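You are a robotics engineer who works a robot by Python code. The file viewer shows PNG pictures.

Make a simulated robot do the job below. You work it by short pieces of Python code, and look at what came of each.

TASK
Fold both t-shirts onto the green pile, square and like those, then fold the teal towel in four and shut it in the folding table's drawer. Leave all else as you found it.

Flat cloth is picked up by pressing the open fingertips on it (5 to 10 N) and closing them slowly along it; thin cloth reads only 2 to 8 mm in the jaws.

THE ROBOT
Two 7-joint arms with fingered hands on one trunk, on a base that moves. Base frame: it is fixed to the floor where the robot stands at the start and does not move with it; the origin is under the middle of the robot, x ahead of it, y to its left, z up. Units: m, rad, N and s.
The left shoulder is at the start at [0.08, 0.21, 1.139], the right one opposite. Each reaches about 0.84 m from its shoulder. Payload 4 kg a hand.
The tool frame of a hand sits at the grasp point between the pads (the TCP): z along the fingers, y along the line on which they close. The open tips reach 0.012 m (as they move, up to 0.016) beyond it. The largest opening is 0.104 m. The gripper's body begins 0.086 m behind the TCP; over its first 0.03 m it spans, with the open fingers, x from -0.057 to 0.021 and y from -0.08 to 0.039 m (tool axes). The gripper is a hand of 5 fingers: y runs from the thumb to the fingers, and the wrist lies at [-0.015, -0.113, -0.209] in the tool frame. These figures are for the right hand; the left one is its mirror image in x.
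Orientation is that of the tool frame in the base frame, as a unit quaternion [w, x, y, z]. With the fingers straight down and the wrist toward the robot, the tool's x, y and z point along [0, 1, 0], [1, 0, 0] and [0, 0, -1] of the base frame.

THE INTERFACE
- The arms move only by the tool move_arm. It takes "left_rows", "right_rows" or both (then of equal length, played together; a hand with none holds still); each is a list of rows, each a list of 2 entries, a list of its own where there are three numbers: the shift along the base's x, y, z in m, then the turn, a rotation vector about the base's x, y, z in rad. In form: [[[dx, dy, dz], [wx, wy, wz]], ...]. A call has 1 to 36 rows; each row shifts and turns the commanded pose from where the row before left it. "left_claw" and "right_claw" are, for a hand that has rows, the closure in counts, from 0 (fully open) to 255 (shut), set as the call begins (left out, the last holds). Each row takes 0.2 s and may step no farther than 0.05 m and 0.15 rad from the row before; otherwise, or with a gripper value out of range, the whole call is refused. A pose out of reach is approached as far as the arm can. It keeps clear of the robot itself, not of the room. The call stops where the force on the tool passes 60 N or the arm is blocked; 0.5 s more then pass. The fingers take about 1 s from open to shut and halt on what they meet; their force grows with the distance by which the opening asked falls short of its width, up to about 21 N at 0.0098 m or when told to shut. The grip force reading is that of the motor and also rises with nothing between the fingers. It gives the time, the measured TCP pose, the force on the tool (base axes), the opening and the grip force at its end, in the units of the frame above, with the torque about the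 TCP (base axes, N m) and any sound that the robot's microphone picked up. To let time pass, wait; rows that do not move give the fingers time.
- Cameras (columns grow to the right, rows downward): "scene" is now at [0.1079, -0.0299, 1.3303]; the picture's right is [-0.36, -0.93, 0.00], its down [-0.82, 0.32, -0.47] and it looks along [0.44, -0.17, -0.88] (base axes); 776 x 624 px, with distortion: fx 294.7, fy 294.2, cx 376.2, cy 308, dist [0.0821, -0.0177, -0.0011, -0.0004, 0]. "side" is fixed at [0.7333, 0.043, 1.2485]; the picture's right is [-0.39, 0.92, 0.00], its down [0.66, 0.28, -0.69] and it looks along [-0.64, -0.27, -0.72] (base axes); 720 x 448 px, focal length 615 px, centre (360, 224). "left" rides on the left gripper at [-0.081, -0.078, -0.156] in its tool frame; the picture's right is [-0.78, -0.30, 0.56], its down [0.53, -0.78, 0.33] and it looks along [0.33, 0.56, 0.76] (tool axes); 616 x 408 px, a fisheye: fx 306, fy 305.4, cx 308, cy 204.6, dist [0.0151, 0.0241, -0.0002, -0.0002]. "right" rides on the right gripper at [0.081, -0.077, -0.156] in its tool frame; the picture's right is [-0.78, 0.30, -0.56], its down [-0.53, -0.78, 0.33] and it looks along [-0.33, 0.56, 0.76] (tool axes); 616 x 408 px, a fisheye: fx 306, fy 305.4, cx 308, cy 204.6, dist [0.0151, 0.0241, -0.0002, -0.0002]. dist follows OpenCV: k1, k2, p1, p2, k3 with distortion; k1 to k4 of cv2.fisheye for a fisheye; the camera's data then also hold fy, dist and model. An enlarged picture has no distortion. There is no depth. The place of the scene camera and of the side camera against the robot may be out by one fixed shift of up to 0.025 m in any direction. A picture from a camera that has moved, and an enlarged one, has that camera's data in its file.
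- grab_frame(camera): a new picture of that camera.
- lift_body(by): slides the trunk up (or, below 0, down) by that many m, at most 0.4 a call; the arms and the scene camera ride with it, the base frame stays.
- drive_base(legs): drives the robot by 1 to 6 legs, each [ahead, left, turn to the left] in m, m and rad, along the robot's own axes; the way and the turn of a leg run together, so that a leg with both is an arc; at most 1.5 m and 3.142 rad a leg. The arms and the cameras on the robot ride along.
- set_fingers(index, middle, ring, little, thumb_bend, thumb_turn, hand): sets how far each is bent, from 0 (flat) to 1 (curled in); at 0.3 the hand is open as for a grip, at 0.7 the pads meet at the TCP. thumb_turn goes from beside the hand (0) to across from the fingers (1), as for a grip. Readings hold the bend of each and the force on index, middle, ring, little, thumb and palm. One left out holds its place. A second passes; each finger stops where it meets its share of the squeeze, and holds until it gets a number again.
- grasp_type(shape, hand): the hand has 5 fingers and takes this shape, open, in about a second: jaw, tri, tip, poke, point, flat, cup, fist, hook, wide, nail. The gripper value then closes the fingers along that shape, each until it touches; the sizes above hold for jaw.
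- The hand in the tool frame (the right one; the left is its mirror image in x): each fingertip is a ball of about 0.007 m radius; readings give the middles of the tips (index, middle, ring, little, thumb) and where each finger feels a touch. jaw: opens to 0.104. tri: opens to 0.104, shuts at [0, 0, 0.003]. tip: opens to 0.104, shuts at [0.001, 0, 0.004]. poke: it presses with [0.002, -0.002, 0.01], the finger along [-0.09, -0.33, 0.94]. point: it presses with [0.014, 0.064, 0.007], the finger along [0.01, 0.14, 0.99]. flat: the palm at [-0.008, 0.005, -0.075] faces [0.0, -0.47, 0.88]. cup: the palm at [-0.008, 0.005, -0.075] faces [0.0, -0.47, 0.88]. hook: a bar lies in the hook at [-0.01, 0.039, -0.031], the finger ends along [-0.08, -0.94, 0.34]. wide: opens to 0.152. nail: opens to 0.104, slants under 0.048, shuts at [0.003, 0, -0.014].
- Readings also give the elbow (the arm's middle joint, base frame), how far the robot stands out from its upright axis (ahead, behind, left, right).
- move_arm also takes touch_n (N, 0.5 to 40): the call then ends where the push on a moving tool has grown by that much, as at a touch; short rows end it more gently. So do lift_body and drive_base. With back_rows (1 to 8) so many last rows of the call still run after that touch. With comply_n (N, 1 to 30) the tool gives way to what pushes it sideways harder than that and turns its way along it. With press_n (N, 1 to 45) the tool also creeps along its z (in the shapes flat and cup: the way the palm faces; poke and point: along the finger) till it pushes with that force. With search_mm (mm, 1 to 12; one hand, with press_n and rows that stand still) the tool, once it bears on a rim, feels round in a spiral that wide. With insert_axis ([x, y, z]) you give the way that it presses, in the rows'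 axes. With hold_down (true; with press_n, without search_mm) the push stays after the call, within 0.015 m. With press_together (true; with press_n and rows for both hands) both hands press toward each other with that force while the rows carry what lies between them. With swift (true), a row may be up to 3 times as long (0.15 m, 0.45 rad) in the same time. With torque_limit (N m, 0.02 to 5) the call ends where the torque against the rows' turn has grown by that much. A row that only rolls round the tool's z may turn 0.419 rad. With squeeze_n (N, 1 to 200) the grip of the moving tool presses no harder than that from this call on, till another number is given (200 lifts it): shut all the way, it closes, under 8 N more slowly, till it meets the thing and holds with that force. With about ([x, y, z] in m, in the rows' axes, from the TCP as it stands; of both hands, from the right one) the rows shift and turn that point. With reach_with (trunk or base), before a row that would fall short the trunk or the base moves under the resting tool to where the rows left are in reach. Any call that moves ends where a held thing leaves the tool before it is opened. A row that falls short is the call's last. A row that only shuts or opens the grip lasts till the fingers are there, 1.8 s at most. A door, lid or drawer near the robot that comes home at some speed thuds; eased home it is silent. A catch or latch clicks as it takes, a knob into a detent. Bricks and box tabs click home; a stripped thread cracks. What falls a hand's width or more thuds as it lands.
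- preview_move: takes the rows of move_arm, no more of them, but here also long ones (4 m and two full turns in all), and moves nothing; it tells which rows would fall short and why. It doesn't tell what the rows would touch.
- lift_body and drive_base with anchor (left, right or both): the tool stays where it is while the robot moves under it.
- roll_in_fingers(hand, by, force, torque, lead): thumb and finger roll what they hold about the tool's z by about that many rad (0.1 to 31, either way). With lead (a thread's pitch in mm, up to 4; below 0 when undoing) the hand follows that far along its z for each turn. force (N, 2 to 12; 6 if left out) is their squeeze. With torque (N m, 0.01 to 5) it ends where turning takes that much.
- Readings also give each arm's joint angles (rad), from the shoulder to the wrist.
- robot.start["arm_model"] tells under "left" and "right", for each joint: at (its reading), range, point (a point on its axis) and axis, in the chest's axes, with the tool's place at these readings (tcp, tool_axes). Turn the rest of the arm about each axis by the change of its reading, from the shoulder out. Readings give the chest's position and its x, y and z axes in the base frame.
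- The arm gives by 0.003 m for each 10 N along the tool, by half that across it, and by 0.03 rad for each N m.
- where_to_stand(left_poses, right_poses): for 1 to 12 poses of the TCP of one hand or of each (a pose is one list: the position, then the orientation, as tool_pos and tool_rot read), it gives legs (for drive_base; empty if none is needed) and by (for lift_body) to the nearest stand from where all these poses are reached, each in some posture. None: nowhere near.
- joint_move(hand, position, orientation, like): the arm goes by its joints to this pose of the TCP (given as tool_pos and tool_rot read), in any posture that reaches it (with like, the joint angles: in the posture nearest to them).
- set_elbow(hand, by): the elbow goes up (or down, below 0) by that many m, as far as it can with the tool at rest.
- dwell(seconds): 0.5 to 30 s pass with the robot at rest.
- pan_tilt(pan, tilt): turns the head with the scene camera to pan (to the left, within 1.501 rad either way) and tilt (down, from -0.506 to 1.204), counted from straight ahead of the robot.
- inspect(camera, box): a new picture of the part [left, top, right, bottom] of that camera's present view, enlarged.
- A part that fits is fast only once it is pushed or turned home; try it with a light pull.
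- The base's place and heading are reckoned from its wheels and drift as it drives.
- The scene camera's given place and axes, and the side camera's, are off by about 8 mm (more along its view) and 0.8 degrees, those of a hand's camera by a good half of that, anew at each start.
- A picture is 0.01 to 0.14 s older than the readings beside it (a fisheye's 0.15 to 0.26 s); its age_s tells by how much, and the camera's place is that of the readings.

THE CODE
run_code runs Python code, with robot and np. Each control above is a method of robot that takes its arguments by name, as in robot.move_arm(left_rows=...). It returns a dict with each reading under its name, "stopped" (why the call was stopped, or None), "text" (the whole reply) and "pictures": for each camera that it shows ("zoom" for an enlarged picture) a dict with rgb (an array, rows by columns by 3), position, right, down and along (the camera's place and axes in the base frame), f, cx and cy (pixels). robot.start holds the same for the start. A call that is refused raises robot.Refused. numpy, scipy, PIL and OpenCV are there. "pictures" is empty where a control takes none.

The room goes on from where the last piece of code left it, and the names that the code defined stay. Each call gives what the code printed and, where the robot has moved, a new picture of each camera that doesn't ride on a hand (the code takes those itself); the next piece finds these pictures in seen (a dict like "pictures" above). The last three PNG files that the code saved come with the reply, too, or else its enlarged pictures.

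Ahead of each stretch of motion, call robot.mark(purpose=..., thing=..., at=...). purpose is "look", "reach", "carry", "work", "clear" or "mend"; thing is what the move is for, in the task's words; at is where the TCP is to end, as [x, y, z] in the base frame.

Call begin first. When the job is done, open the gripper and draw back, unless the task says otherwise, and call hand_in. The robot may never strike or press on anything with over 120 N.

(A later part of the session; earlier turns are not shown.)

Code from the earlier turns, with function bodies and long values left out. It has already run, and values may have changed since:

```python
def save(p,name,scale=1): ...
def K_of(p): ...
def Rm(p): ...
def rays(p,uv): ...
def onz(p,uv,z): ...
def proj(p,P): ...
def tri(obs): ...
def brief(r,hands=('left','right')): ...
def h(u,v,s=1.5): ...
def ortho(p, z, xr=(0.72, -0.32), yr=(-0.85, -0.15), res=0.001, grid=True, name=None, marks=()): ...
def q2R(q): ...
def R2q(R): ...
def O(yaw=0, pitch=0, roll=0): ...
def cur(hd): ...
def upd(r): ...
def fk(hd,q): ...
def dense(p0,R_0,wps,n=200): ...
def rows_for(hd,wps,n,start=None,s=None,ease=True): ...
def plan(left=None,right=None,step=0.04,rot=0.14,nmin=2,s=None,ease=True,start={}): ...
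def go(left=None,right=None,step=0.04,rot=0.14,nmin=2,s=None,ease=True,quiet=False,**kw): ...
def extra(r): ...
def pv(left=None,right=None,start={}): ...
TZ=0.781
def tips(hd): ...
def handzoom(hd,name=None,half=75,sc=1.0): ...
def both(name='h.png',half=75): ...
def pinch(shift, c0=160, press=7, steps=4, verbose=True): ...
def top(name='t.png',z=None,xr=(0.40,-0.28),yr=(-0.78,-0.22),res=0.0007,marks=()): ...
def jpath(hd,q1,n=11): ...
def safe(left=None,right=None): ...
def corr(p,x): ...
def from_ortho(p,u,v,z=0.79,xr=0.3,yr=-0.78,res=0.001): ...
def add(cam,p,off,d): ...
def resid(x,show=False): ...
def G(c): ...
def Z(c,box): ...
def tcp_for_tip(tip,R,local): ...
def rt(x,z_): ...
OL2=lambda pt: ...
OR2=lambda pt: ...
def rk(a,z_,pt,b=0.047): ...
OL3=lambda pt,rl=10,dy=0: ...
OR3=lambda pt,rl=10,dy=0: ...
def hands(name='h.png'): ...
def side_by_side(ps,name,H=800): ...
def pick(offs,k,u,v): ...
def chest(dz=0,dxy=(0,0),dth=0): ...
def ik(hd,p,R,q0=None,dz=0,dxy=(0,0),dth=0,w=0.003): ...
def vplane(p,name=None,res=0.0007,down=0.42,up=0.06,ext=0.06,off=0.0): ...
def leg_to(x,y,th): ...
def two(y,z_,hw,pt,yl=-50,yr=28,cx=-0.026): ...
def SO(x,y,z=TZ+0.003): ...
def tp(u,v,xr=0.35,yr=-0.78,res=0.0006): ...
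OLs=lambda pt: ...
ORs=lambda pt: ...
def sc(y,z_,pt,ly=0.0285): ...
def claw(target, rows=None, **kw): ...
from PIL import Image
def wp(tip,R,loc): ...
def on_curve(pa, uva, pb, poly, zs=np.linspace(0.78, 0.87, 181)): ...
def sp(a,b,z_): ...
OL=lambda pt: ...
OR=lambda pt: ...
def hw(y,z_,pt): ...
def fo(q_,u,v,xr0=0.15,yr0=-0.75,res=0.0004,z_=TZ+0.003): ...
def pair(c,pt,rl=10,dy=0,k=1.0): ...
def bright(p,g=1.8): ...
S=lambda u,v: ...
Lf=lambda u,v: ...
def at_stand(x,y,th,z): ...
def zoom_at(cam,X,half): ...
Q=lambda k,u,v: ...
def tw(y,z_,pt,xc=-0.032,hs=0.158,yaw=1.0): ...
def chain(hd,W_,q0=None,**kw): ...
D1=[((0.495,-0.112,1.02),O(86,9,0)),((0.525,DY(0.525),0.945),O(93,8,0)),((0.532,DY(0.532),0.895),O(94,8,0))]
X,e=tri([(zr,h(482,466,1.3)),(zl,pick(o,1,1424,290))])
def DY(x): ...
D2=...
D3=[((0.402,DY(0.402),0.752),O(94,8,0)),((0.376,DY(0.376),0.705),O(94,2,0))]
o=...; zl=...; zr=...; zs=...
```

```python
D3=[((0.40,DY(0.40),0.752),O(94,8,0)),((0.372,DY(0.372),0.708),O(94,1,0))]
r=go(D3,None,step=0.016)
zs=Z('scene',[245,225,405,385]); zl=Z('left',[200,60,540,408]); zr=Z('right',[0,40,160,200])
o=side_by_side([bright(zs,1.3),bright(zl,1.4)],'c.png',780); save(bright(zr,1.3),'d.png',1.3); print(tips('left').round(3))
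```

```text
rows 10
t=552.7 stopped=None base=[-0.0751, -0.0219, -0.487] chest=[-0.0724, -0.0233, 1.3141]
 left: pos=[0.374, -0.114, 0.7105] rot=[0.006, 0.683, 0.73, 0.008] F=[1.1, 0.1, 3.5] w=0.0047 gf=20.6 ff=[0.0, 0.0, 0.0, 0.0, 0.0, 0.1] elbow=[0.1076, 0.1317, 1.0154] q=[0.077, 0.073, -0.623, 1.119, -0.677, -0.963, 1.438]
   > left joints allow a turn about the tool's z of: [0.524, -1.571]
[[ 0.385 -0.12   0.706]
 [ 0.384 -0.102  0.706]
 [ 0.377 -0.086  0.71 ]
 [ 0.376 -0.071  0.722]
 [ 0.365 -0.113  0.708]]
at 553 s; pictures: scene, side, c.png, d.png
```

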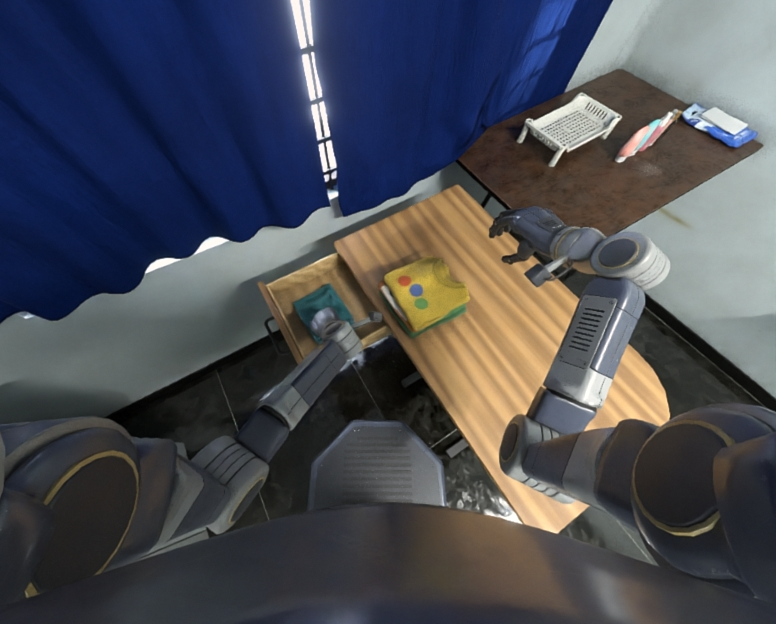

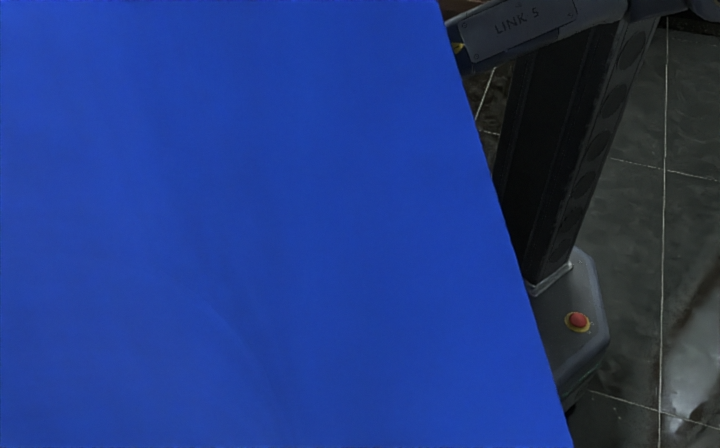

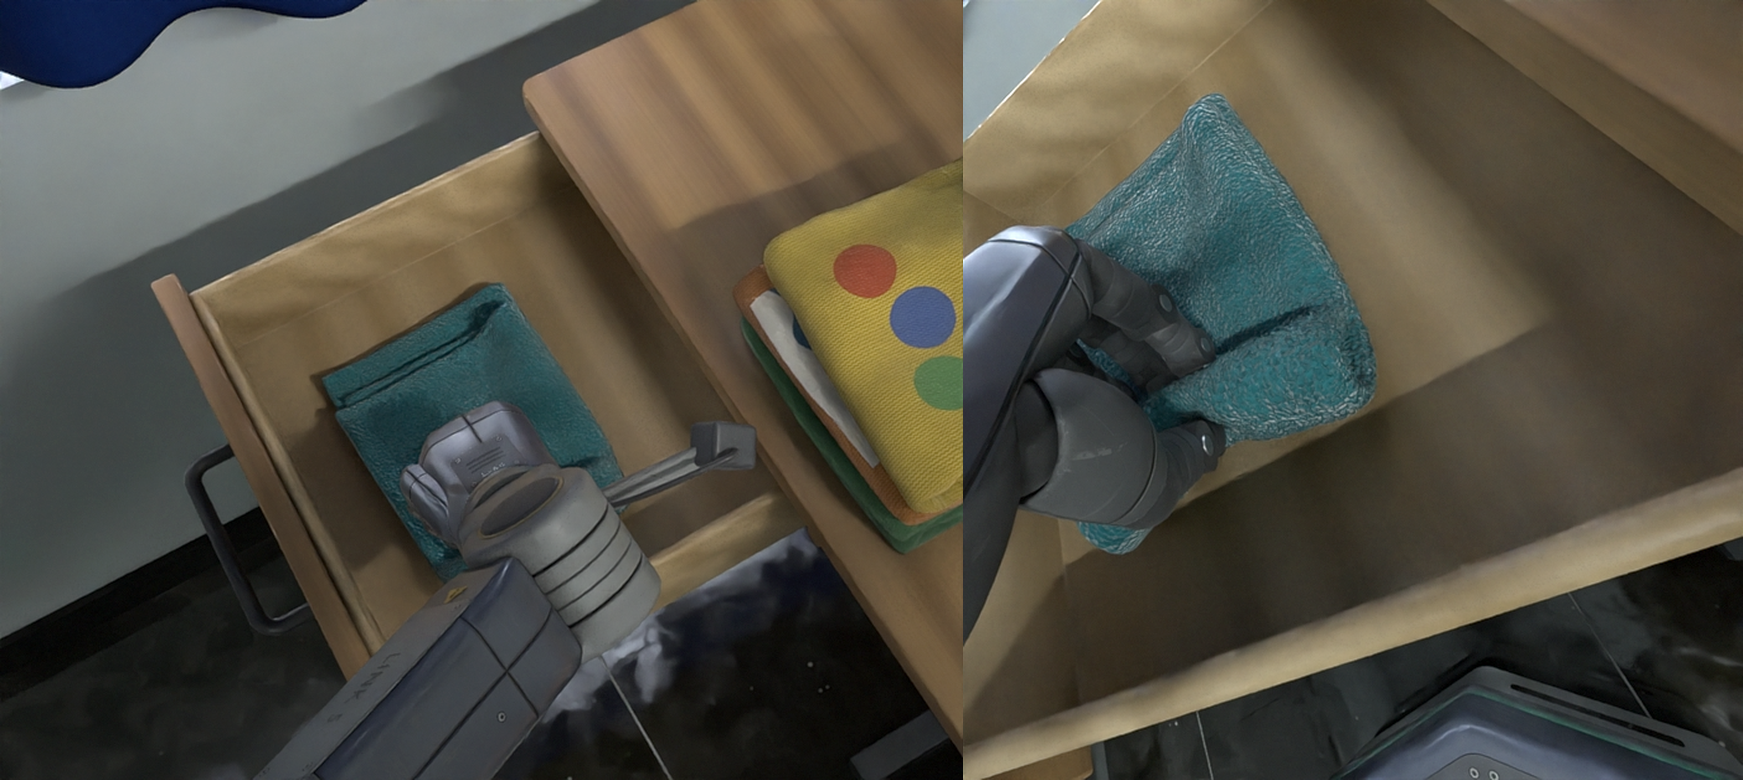

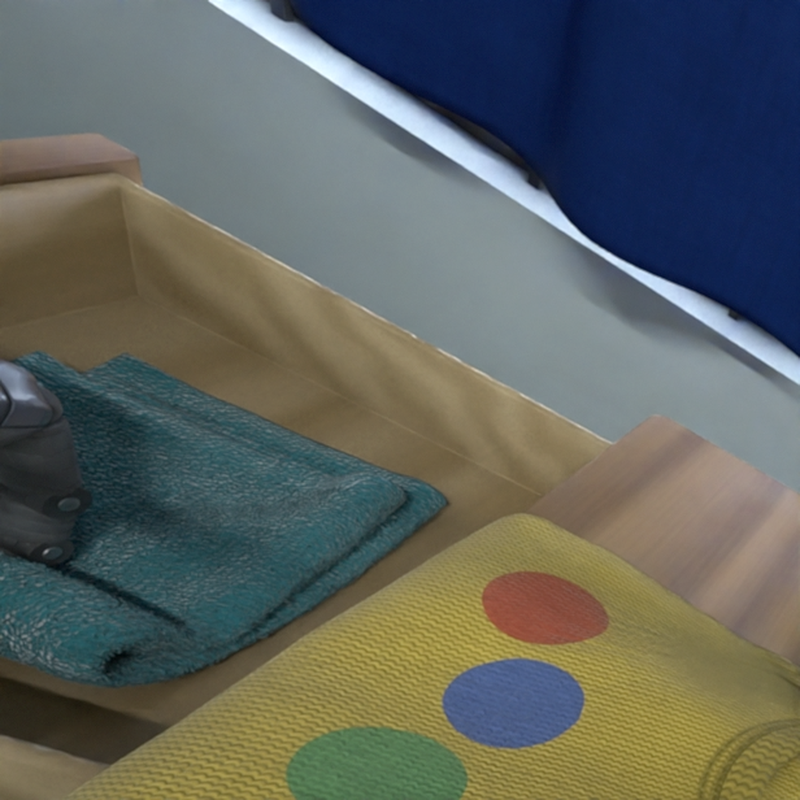

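```python
robot.mark(purpose='clear',thing='teal towel',at=[0.372,-0.10,0.81])
r=claw({'left':150},rows={'left':[[[0,0,0.003],[0,0,0]],[[-0.003,0,0.003],[0,0,0]],[[-0.003,0,0.003],[0,0,0]],[[-0.001,0,0.005],[0,0,0]]]}); brief(r,['left'])
zl=Z('left',[200,60,540,408]); save(bright(zl,1.4),'b.png',1.2)
if r['left_width']>0.03:
    r=go([((0.368,-0.112,0.765),O(93,1,0)),((0.375,-0.095,0.815),O(88,3,0))],None,step=0.025)
    zs=Z('scene',[245,225,405,385]); zl=Z('left',[200,60,540,408]); zr=Z('right',[0,40,160,200])
    o=side_by_side([bright(zs,1.3),bright(zl,1.4)],'c.png',780); save(bright(zr,1.3),'d.png',1.3)
```

```text
t=554.0 stopped=None base=[-0.0751, -0.0219, -0.487] chest=[-0.0723, -0.0234, 1.314]
 left: pos=[0.3658, -0.1151, 0.7229] rot=[0.004, 0.683, 0.73, 0.008] F=[-0.6, -0.3, 0.3] w=0.0436 gf=0.1 ff=[0.1, 0.0, 0.0, 0.0, 0.0, 0.0] elbow=[0.0966, 0.1382, 1.0109] q=[0.079, 0.042, -0.62, 1.189, -0.675, -1.002, 1.407]
rows 5
t=555.4 stopped=None base=[-0.0751, -0.0219, -0.487] chest=[-0.0733, -0.0227, 1.3153]
 left: pos=[0.3749, -0.0933, 0.8147] rot=[0.019, 0.72, 0.693, 0.016] F=[-0.5, 0.6, -0.4] w=0.0431 gf=0.1 ff=[0.0, 0.0, 0.1, 0.0, 0.0, 0.0] elbow=[0.0534, 0.1519, 1.019] q=[0.15, -0.108, -0.51, 1.602, -0.614, -1.052, 0.979]
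   > left joints allow a turn about the tool's z of: [4.014, -2.269]
at 555 s; pictures: scene, side, b.png, c.png, d.png
```

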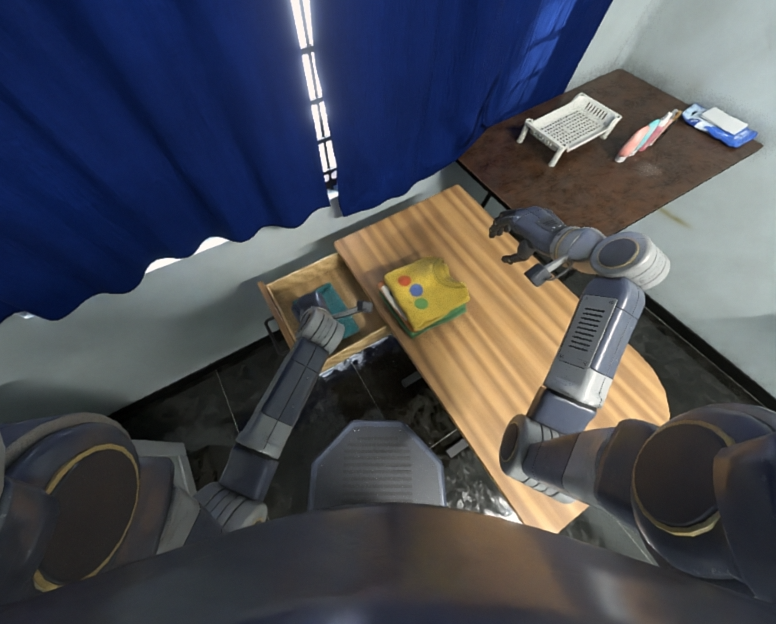

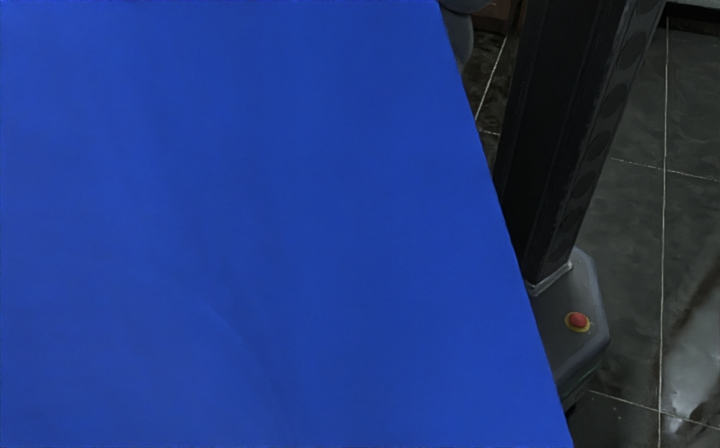

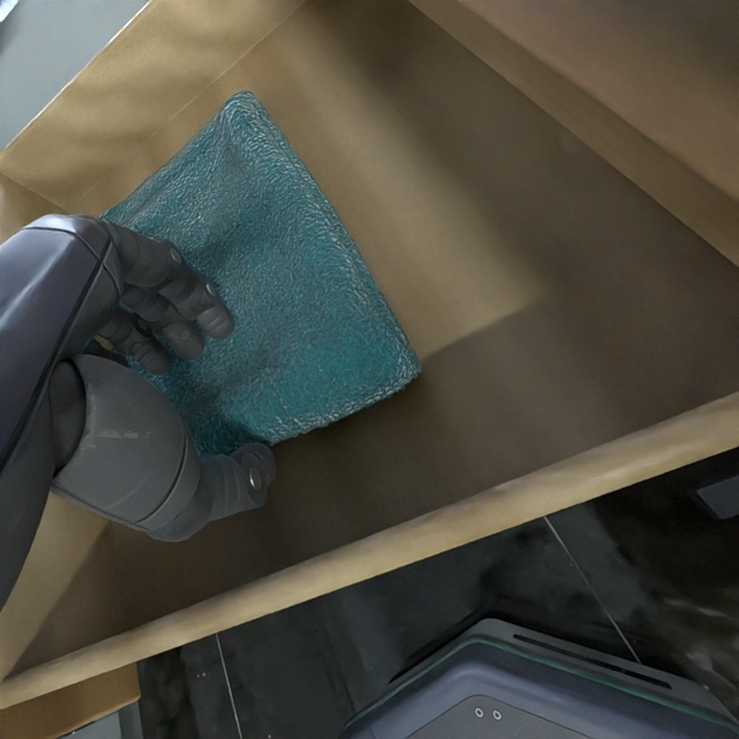

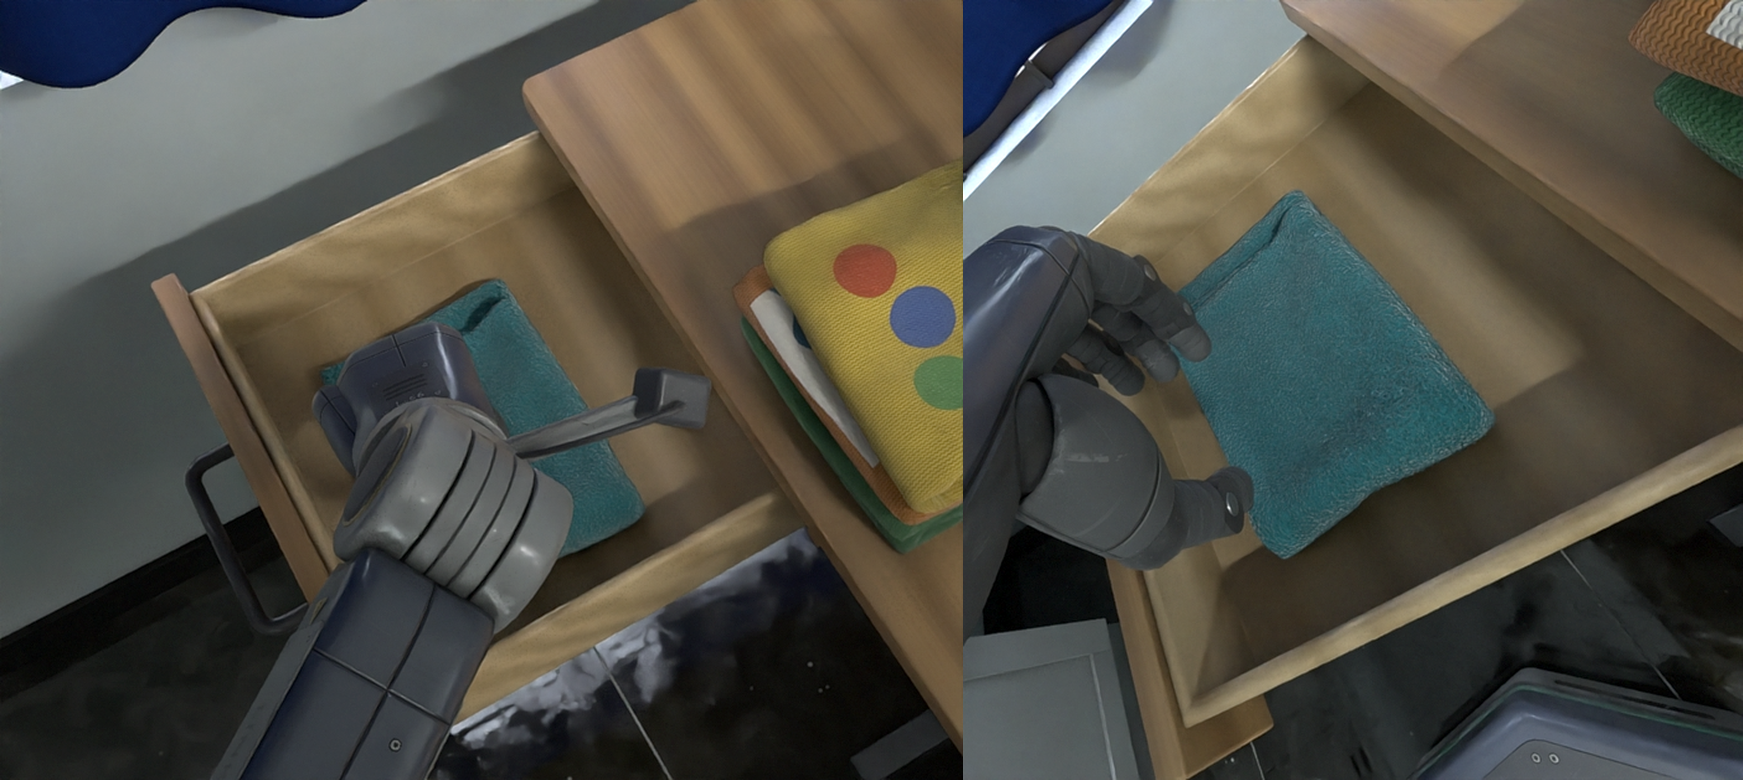

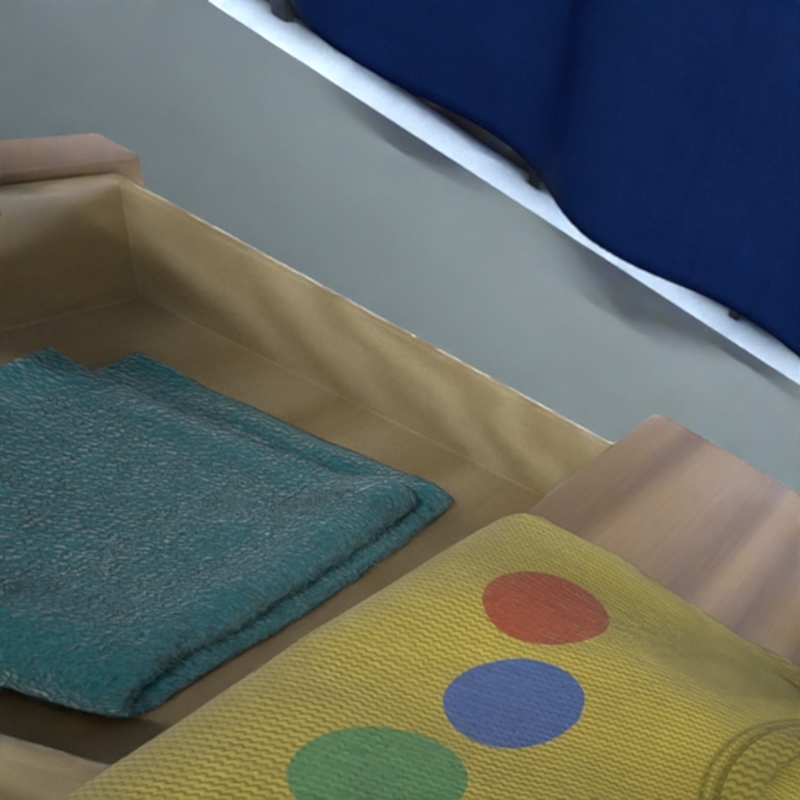

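```python
for nm,a_,z_ in (('bottom free corner',(135,353),0.684),('top free corner',(52,348),0.697),('bottom loop',(455,497),0.688),('top loop',(418,492),0.70),('fold corner',(128,715),0.688)):
    print(nm,onz(zr,np.array([h(*a_,1.3)]),z_)[0].round(3))
for nm,a_,z_ in (('bottom loop',(1297,192),0.688),('fold corner',(1493,422),0.688),('fold free',(1285,558),0.688)):
    print(nm,onz(zl,np.array([pick(o,1,*a_)]),z_)[0].round(3))
a=ortho(zl,0.692,(0.62,0.27),(-0.26,0.03),0.0005); b=ortho(zr,0.692,(0.62,0.27),(-0.26,0.03),0.0005)
Image.fromarray(np.clip(np.hstack([a,b]).astype(float)*1.4,0,255).astype(np.uint8)).save('t.png')
```

```text
bottom free corner [ 0.543 -0.028  0.684]
top free corner [ 0.509 -0.027  0.697]
bottom loop [ 0.551 -0.168  0.688]
top loop [ 0.53  -0.162  0.7  ]
fold corner [ 0.354 -0.18   0.688]
bottom loop [ 0.551 -0.169  0.688]
fold corner [ 0.351 -0.182  0.688]
fold free [ 0.337 -0.052  0.688]
at 555 s; pictures: t.png
```

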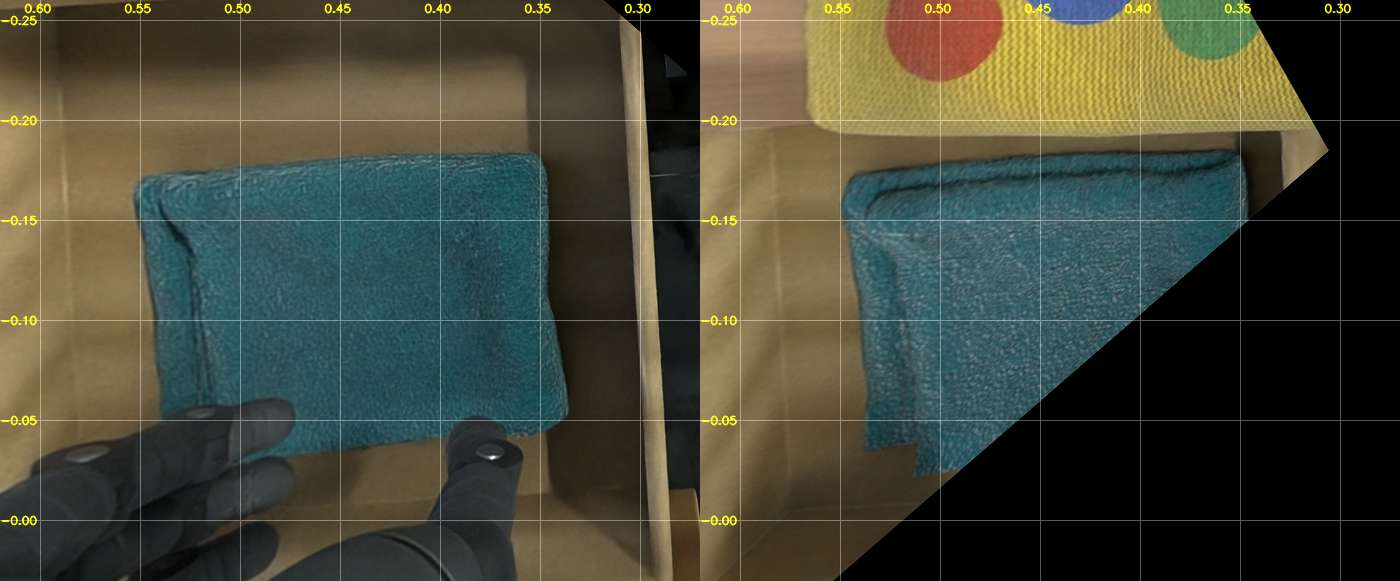

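```python
v=np.array([np.sin(np.radians(4)),-np.cos(np.radians(4)),0]); p0=np.array([0.432,0.092,0.69])
for yw,pt_ in ((40,35),(45,35),(30,30),(45,42)):
    Rp=O(yw,pt_,0)
    L=[((0.40,0.01,0.815),O((88+yw)/2,pt_*0.5,0)),((0.428,0.088,0.775),O(yw+3,pt_-3,0))]
    print(yw,pt_,safe(L+[(p0,Rp),(p0+v*0.15,Rp),(p0+v*0.32,Rp)],None)); chain('left',L+[(p0,Rp),(p0+v*0.15,Rp),(p0+v*0.32,Rp)])
```

```text
40 35 True
left [0.4   0.01  0.815] [-0.68 -0.51  0.51  1.68 -0.21 -0.32  0.55] 0.0003 [0.02 0.27 1.06] [0.25 0.1  0.98]
left [0.428 0.088 0.775] [-1.14 -0.7   0.86  1.13 -0.19  0.59  0.67] 0.0001 [0.09 0.33 1.09] [0.3  0.25 0.89]
left [0.432 0.092 0.69 ] [-1.61 -0.5   1.16  0.44 -0.05  1.02  0.49] 0.0003 [0.15 0.27 1.06] [0.31 0.26 0.8 ]
left [ 0.442 -0.058  0.69 ] [-1.84 -0.28  1.54  0.61 -0.26  0.69  0.44] 0.0041 [0.14 0.2  1.03] [0.31 0.11 0.8 ]
left [ 0.454 -0.227  0.69 ] [-1.84 -0.03  1.57  0.92 -0.22  0.31  0.18] 0.0817 [0.09 0.15 1.02] [ 0.27 -0.02  0.85]
PREVIEW: left hand would fall short: row 7, 8, 9 (row 7: joint 1 at its end (1 is at the shoulder); short by 0.006 m and 0.0 rad; another posture of the arm reaches the last pose; with reach_with the robot looks for a place from which the rows are in reach)
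left fingertips at the last pose, as now bent (base frame): [[0.469, -0.251, 0.703], [0.481, -0.239, 0.703], [0.492, -0.226, 0.707], [0.498, -0.212, 0.718], [0.439, -0.213, 0.671]]
45 35 False
left [0.4   0.01  0.815] [-0.53 -0.47  0.42  1.68 -0.23 -0.33  0.5 ] 0.0003 [0.01 0.25 1.06] [0.25 0.09 0.98]
left [0.428 0.088 0.775] [-1.03 -0.65  0.83  1.18 -0.22  0.52  0.65] 0.0001 [0.07 0.32 1.09] [0.28 0.24 0.89]
left [0.432 0.092 0.69 ] [-1.48 -0.46  1.16  0.52 -0.09  0.93  0.47] 0.0002 [0.13 0.26 1.05] [0.29 0.25 0.8 ]
left [ 0.442 -0.058  0.69 ] [-1.84 -0.28  1.44  0.62  0.01  0.66  0.28] 0.0001 [0.14 0.2  1.03] [0.3 0.1 0.8]
left [ 0.454 -0.227  0.69 ] [-1.84 -0.01  1.57  0.92 -0.01  0.3  -0.  ] 0.08 [0.08 0.14 1.02] [ 0.26 -0.03  0.85]
30 30 True
left [0.4   0.01  0.815] [-0.97 -0.6   0.66  1.68 -0.11 -0.35  0.59] 0.0003 [0.06 0.31 1.08] [0.27 0.11 0.99]
left [0.428 0.088 0.775] [-1.38 -0.85  0.83  1.11 -0.12  0.61  0.72] 0.0001 [0.15 0.35 1.13] [0.33 0.26 0.91]
left [0.432 0.092 0.69 ] [-1.75 -0.6   1.05  0.42 -0.01  1.02  0.56] 0.0002 [0.19 0.28 1.07] [0.34 0.27 0.81]
left [ 0.442 -0.058  0.69 ] [-1.84 -0.34  1.55  0.68 -0.6   0.66  0.71] 0.01 [0.15 0.21 1.03] [0.34 0.12 0.82]
left [ 0.454 -0.227  0.69 ] [-1.84 -0.07  1.57  0.96 -0.71  0.28  0.62] 0.0868 [0.09 0.16 1.02] [ 0.29 -0.01  0.86]
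PREVIEW: left hand would fall short: row 9 (row 9: joint 4 at its end (1 is at the shoulder); short by 0.039 m and 0.0 rad; the last pose is in reach with the trunk moved by -0.1 m; with reach_with the robot looks for a place from which the rows are in reach)
left fingertips at the last pose, as now bent (base frame): [[0.468, -0.25, 0.706], [0.48, -0.237, 0.706], [0.49, -0.224, 0.71], [0.496, -0.209, 0.72], [0.441, -0.215, 0.668]]
45 42 False
left [0.4   0.01  0.815] [-0.48 -0.49  0.38  1.66 -0.41 -0.24  0.67] 0.0003 [-0.    0.25  1.06] [0.24 0.1  0.97]
left [0.428 0.088 0.775] [-0.92 -0.54  0.91  1.06 -0.37  0.74  0.65] 0.0002 [0.05 0.29 1.06] [0.27 0.25 0.87]
left [0.432 0.092 0.69 ] [-1.77 -0.41  1.38  0.22  0.02  1.22  0.41] 0.0007 [0.16 0.23 1.04] [0.28 0.26 0.77]
left [ 0.442 -0.058  0.69 ] [-1.84 -0.23  1.57  0.55 -0.09  0.81  0.27] 0.0111 [0.13 0.19 1.02] [0.29 0.11 0.78]
left [ 0.454 -0.227  0.69 ] [-0.29  0.46  0.84  0.06 -0.89  0.84  0.07] 0.0122 [0.17 0.03 1.04] [ 0.3  -0.06  0.79]
at 555 s; pictures: scene, side
```

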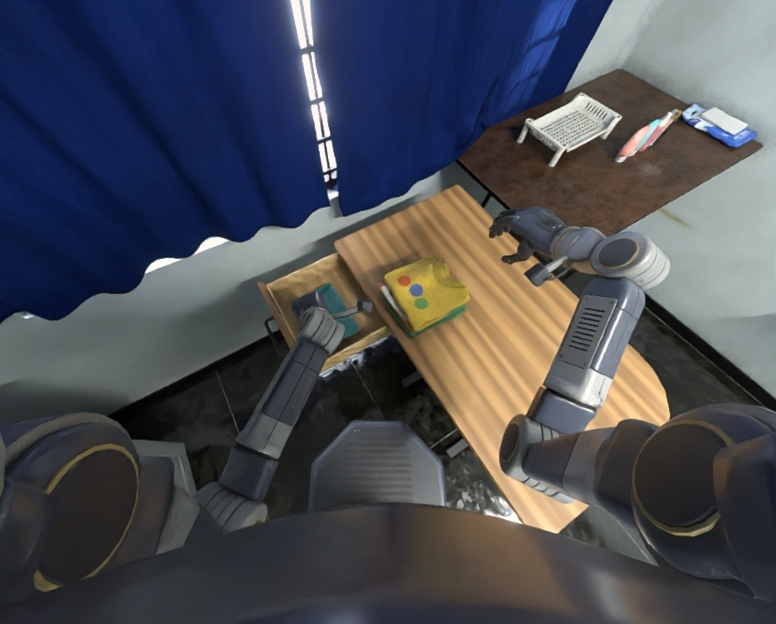

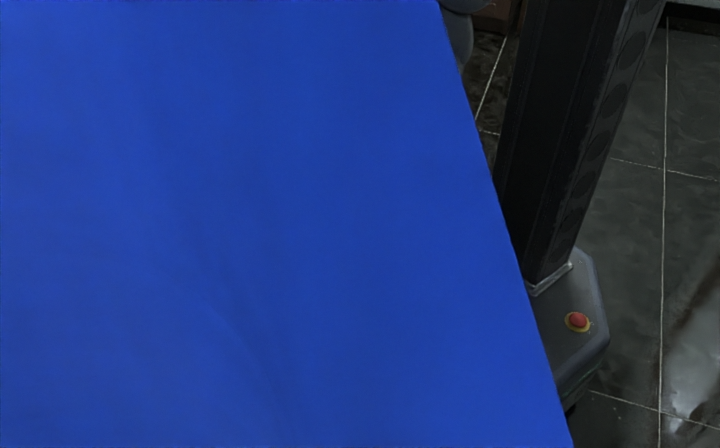

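```python
for yw,pa,pb in ((38,12,26),(30,12,25),(25,15,25)):
    L=[((0.40,0.01,0.815),O((88+yw)/2,pa*0.5,0)),((0.428,0.092,0.775),O(yw+3,pa-2,0))]
    W_=L+[(p0,O(yw,pa,0)),(p0+v*0.15,O(yw,(pa+pb)/2,0)),(p0+v*0.32,O(yw,pb,0))]
    print(yw,pa,pb,safe(W_,None)); chain('left',W_)
zl=Z('left',[330,60,616,300]); save(bright(zl,1.5),'b.png',1.2)
```

```text
38 12 26 True
left [0.4   0.01  0.815] [ 0.04 -0.29  0.16  1.71  0.24 -0.7  -0.29] 0.0003 [-0.    0.17  1.03] [0.29 0.08 1.01]
left [0.428 0.092 0.775] [ 0.3  -0.05  0.49  1.36  0.87 -1.11 -1.48] 0.0002 [0.06 0.12 1.02] [0.34 0.21 0.96]
left [0.432 0.092 0.69 ] [ 0.4   0.11  0.54  0.91  0.95 -1.04 -1.89] 0.0001 [0.11 0.12 1.02] [0.35 0.22 0.87]
left [ 0.442 -0.058  0.69 ] [ 0.05  0.08  0.34  0.85  1.37 -0.64 -1.88] 0.0001 [0.1  0.12 1.01] [0.35 0.09 0.85]
left [ 0.454 -0.227  0.69 ] [-0.39  0.42  0.7   0.38  1.88 -0.47 -2.52] 0.0002 [0.15 0.04 1.04] [ 0.35 -0.07  0.83]
30 12 25 True
left [0.4   0.01  0.815] [ 0.08 -0.27  0.17  1.71  0.35 -0.73 -0.46] 0.0003 [0.   0.16 1.03] [0.29 0.09 1.01]
left [0.428 0.092 0.775] [ 0.4   0.03  0.45  1.3   0.84 -1.25 -1.61] 0.0002 [0.08 0.12 1.01] [0.36 0.22 0.96]
left [0.432 0.092 0.69 ] [ 0.5   0.18  0.49  0.83  0.86 -1.15 -1.98] 0.0001 [0.13 0.12 1.02] [0.37 0.23 0.87]
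left [ 0.442 -0.058  0.69 ] [ 0.13  0.15  0.35  0.79  1.24 -0.8  -1.92] 0.0001 [0.12 0.11 1.02] [0.37 0.1  0.85]
left [ 0.454 -0.227  0.69 ] [-0.25  0.46  0.6   0.32  1.63 -0.56 -2.37] 0.0002 [0.18 0.04 1.04] [ 0.37 -0.05  0.83]
25 15 25 True
left [0.4   0.01  0.815] [ 0.06 -0.28  0.21  1.7   0.45 -0.72 -0.57] 0.0003 [-0.    0.17  1.03] [0.29 0.1  1.01]
left [0.428 0.092 0.775] [ 0.44  0.08  0.48  1.23  0.86 -1.34 -1.74] 0.0002 [0.1  0.12 1.01] [0.37 0.24 0.95]
left [0.432 0.092 0.69 ] [ 0.58  0.25  0.5   0.73  0.83 -1.25 -2.11] 0.0001 [0.15 0.12 1.02] [0.38 0.25 0.86]
left [ 0.442 -0.058  0.69 ] [ 0.16  0.21  0.41  0.71  1.19 -0.92 -2.02] 0.0001 [0.13 0.11 1.02] [0.38 0.11 0.85]
left [ 0.454 -0.227  0.69 ] [-0.16  0.52  0.61  0.23  1.48 -0.64 -2.37] 0.0002 [0.19 0.04 1.05] [ 0.39 -0.05  0.83]
at 555 s; pictures: scene, side, b.png
```

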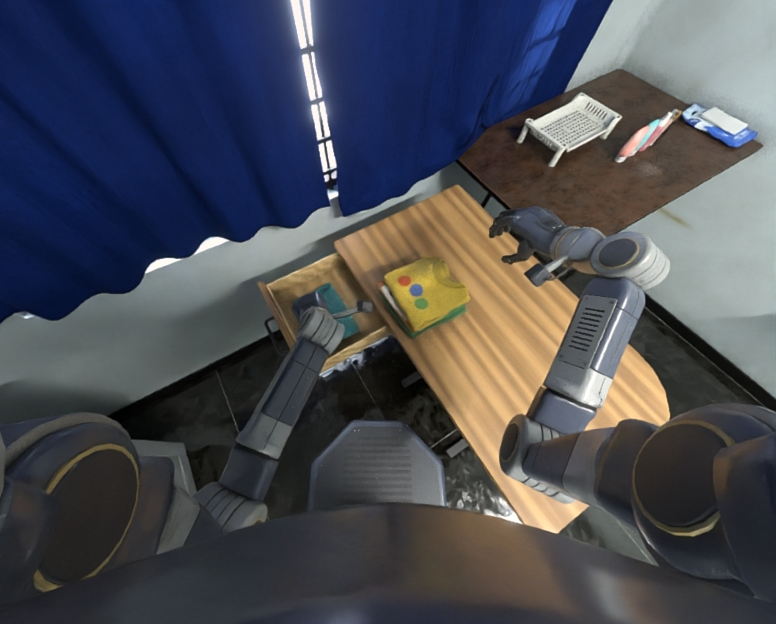

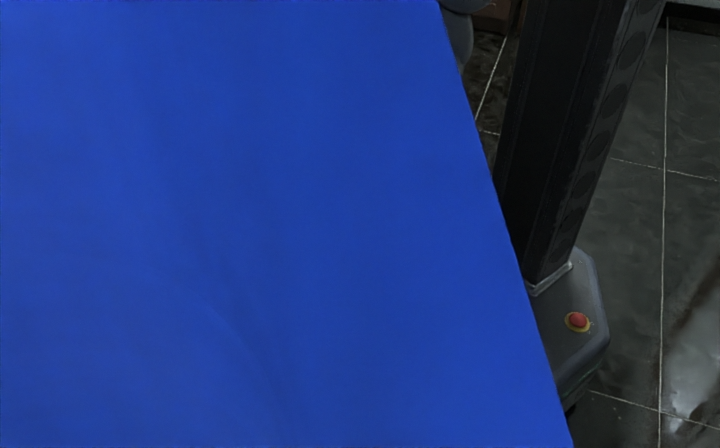

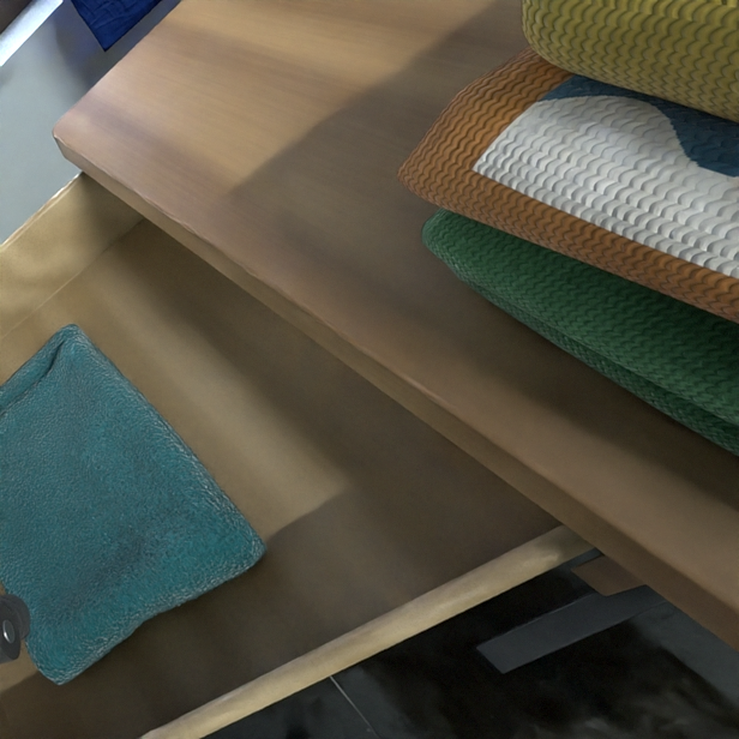

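```python
L=[((0.40,0.012,0.815),O(64,6,0)),((0.426,0.085,0.785),O(44,11,0)),((0.431,0.099,0.735),O(38,13,0))]
robot.mark(purpose='reach',thing="folding table's drawer",at=[0.432,0.085,0.692])
if safe(L,None):
    r=go(L,None,step=0.035,left_claw=245,s=[0,.42,.78,1])
    zs=Z('scene',[245,245,405,395]); zl=Z('left',[200,60,616,408])
    o=side_by_side([bright(zs,1.3),bright(zl,1.5)],'c.png',780); print(tips('left').round(3))
```

```text
rows 10
t=557.9 stopped=None base=[-0.0751, -0.0219, -0.487] chest=[-0.0713, -0.0223, 1.3141]
 left: pos=[0.4318, 0.0986, 0.7355] rot=[0.108, 0.939, 0.324, 0.037] F=[-0.2, 0.2, 0.7] w=0.0043 gf=0.0 ff=[0.0, 0.0, 0.0, 0.1, 0.0, 0.0] elbow=[0.0876, 0.118, 1.0115] q=[0.232, 0.035, 0.689, 1.134, 0.946, -1.136, -1.756]
   > left joints allow a turn about the tool's z of: [1.92, -0.698]
[[0.433 0.087 0.733]
 [0.446 0.097 0.733]
 [0.46  0.108 0.738]
 [0.471 0.119 0.75 ]
 [0.426 0.106 0.73 ]]
at 558 s; pictures: scene, side, c.png
```

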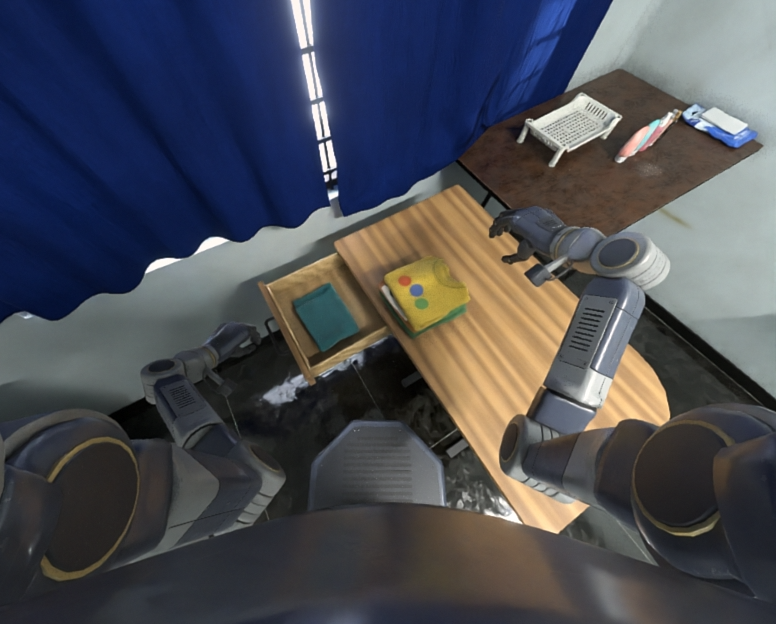

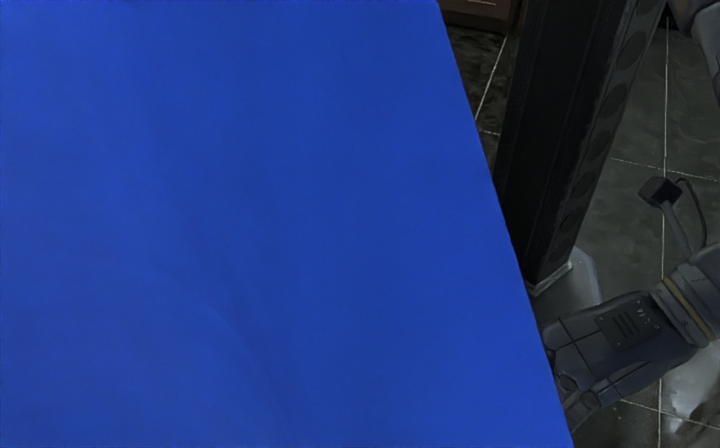

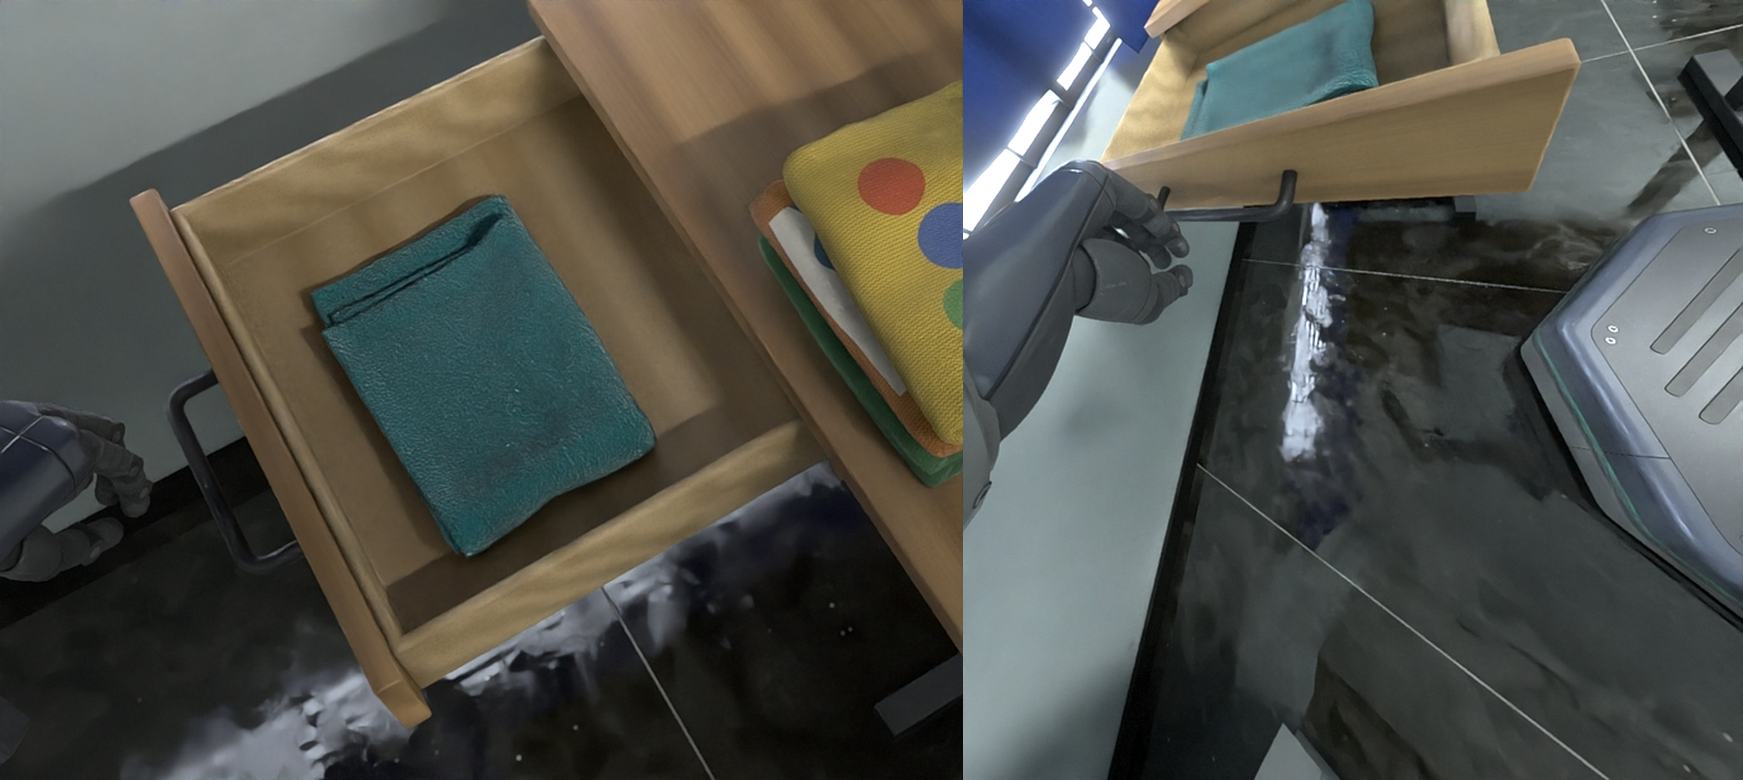

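```python
X,e=tri([(zs,pick(o,0,247,565)),(zl,pick(o,1,1283,210))]); print('handle near',X.round(3),np.round(e,4))
Xp,e=tri([(zs,pick(o,0,376,694)),(zl,pick(o,1,1579,63))]); print('panel top near outer',Xp.round(3),np.round(e,4))
Xb,e=tri([(zs,pick(o,0,412,729)),(zl,pick(o,1,1529,191))]); print('panel bottom near outer',Xb.round(3),np.round(e,4))
print('post on panel',onz(zl,np.array([pick(o,1,1290,174),pick(o,1,1166,190)]),X[2]).round(3))
print('bar',onz(zl,np.array([pick(o,1,1250,215),pick(o,1,1190,216)]),X[2]).round(3))
```

```text
handle near [0.368 0.052 0.729] [0.0011 0.0011]
panel top near outer [0.267 0.013 0.758] [0.003 0.003]
panel bottom near outer [0.267 0.01  0.676] [0.0028 0.0028]
post on panel [[0.368 0.026 0.729]
 [0.475 0.034 0.729]]
bar [[0.387 0.056 0.729]
 [0.436 0.059 0.729]]
at 558 s; pictures: none, as the robot has not moved
```

```python
p0=np.array([0.432,0.084,0.705])
L=[((0.431,0.094,0.712),O(38,14,0)),(p0+v*0.012,O(38,15,0)),(p0+v*0.11,O(37,20,0)),(p0+v*0.215,O(36,25,0))]
robot.mark(purpose='work',thing="folding table's drawer",at=np.round(p0+v*0.28,3).tolist())
if safe(L+[(p0+v*0.32,O(36,26,0))],None):
    r=go(L,None,step=0.02,s=[0,.14,.27,.63,1])
    zs=Z('scene',[265,225,425,375]); zl=Z('left',[150,0,616,380]); zr=Z('right',[0,40,160,200])
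    o=side_by_side([bright(zs,1.3),bright(zl,1.4)],'c.png',780); save(bright(zr,1.3),'d.png',1.2); print(tips('left').round(3))
```

```text
rows 19
t=562.0 stopped=None base=[-0.0751, -0.0219, -0.487] chest=[-0.0715, -0.0228, 1.3141]
 left: pos=[0.4476, -0.131, 0.7051] rot=[0.206, 0.928, 0.305, 0.065] F=[0.6, 0.4, 1.9] w=0.0043 gf=0.2 ff=[1.3, 0.1, 0.1, 0.1, 0.1, 0.0] elbow=[0.1079, 0.1081, 1.0141] q=[-0.175, 0.131, 0.394, 0.792, 1.628, -0.553, -2.037]
   > left joints allow a turn about the tool's z of: [2.094, -0.349]
[[ 0.449 -0.143  0.705]
 [ 0.462 -0.133  0.704]
 [ 0.476 -0.122  0.71 ]
 [ 0.486 -0.11   0.721]
 [ 0.442 -0.125  0.697]]
at 562 s; pictures: scene, side, c.png, d.png
```

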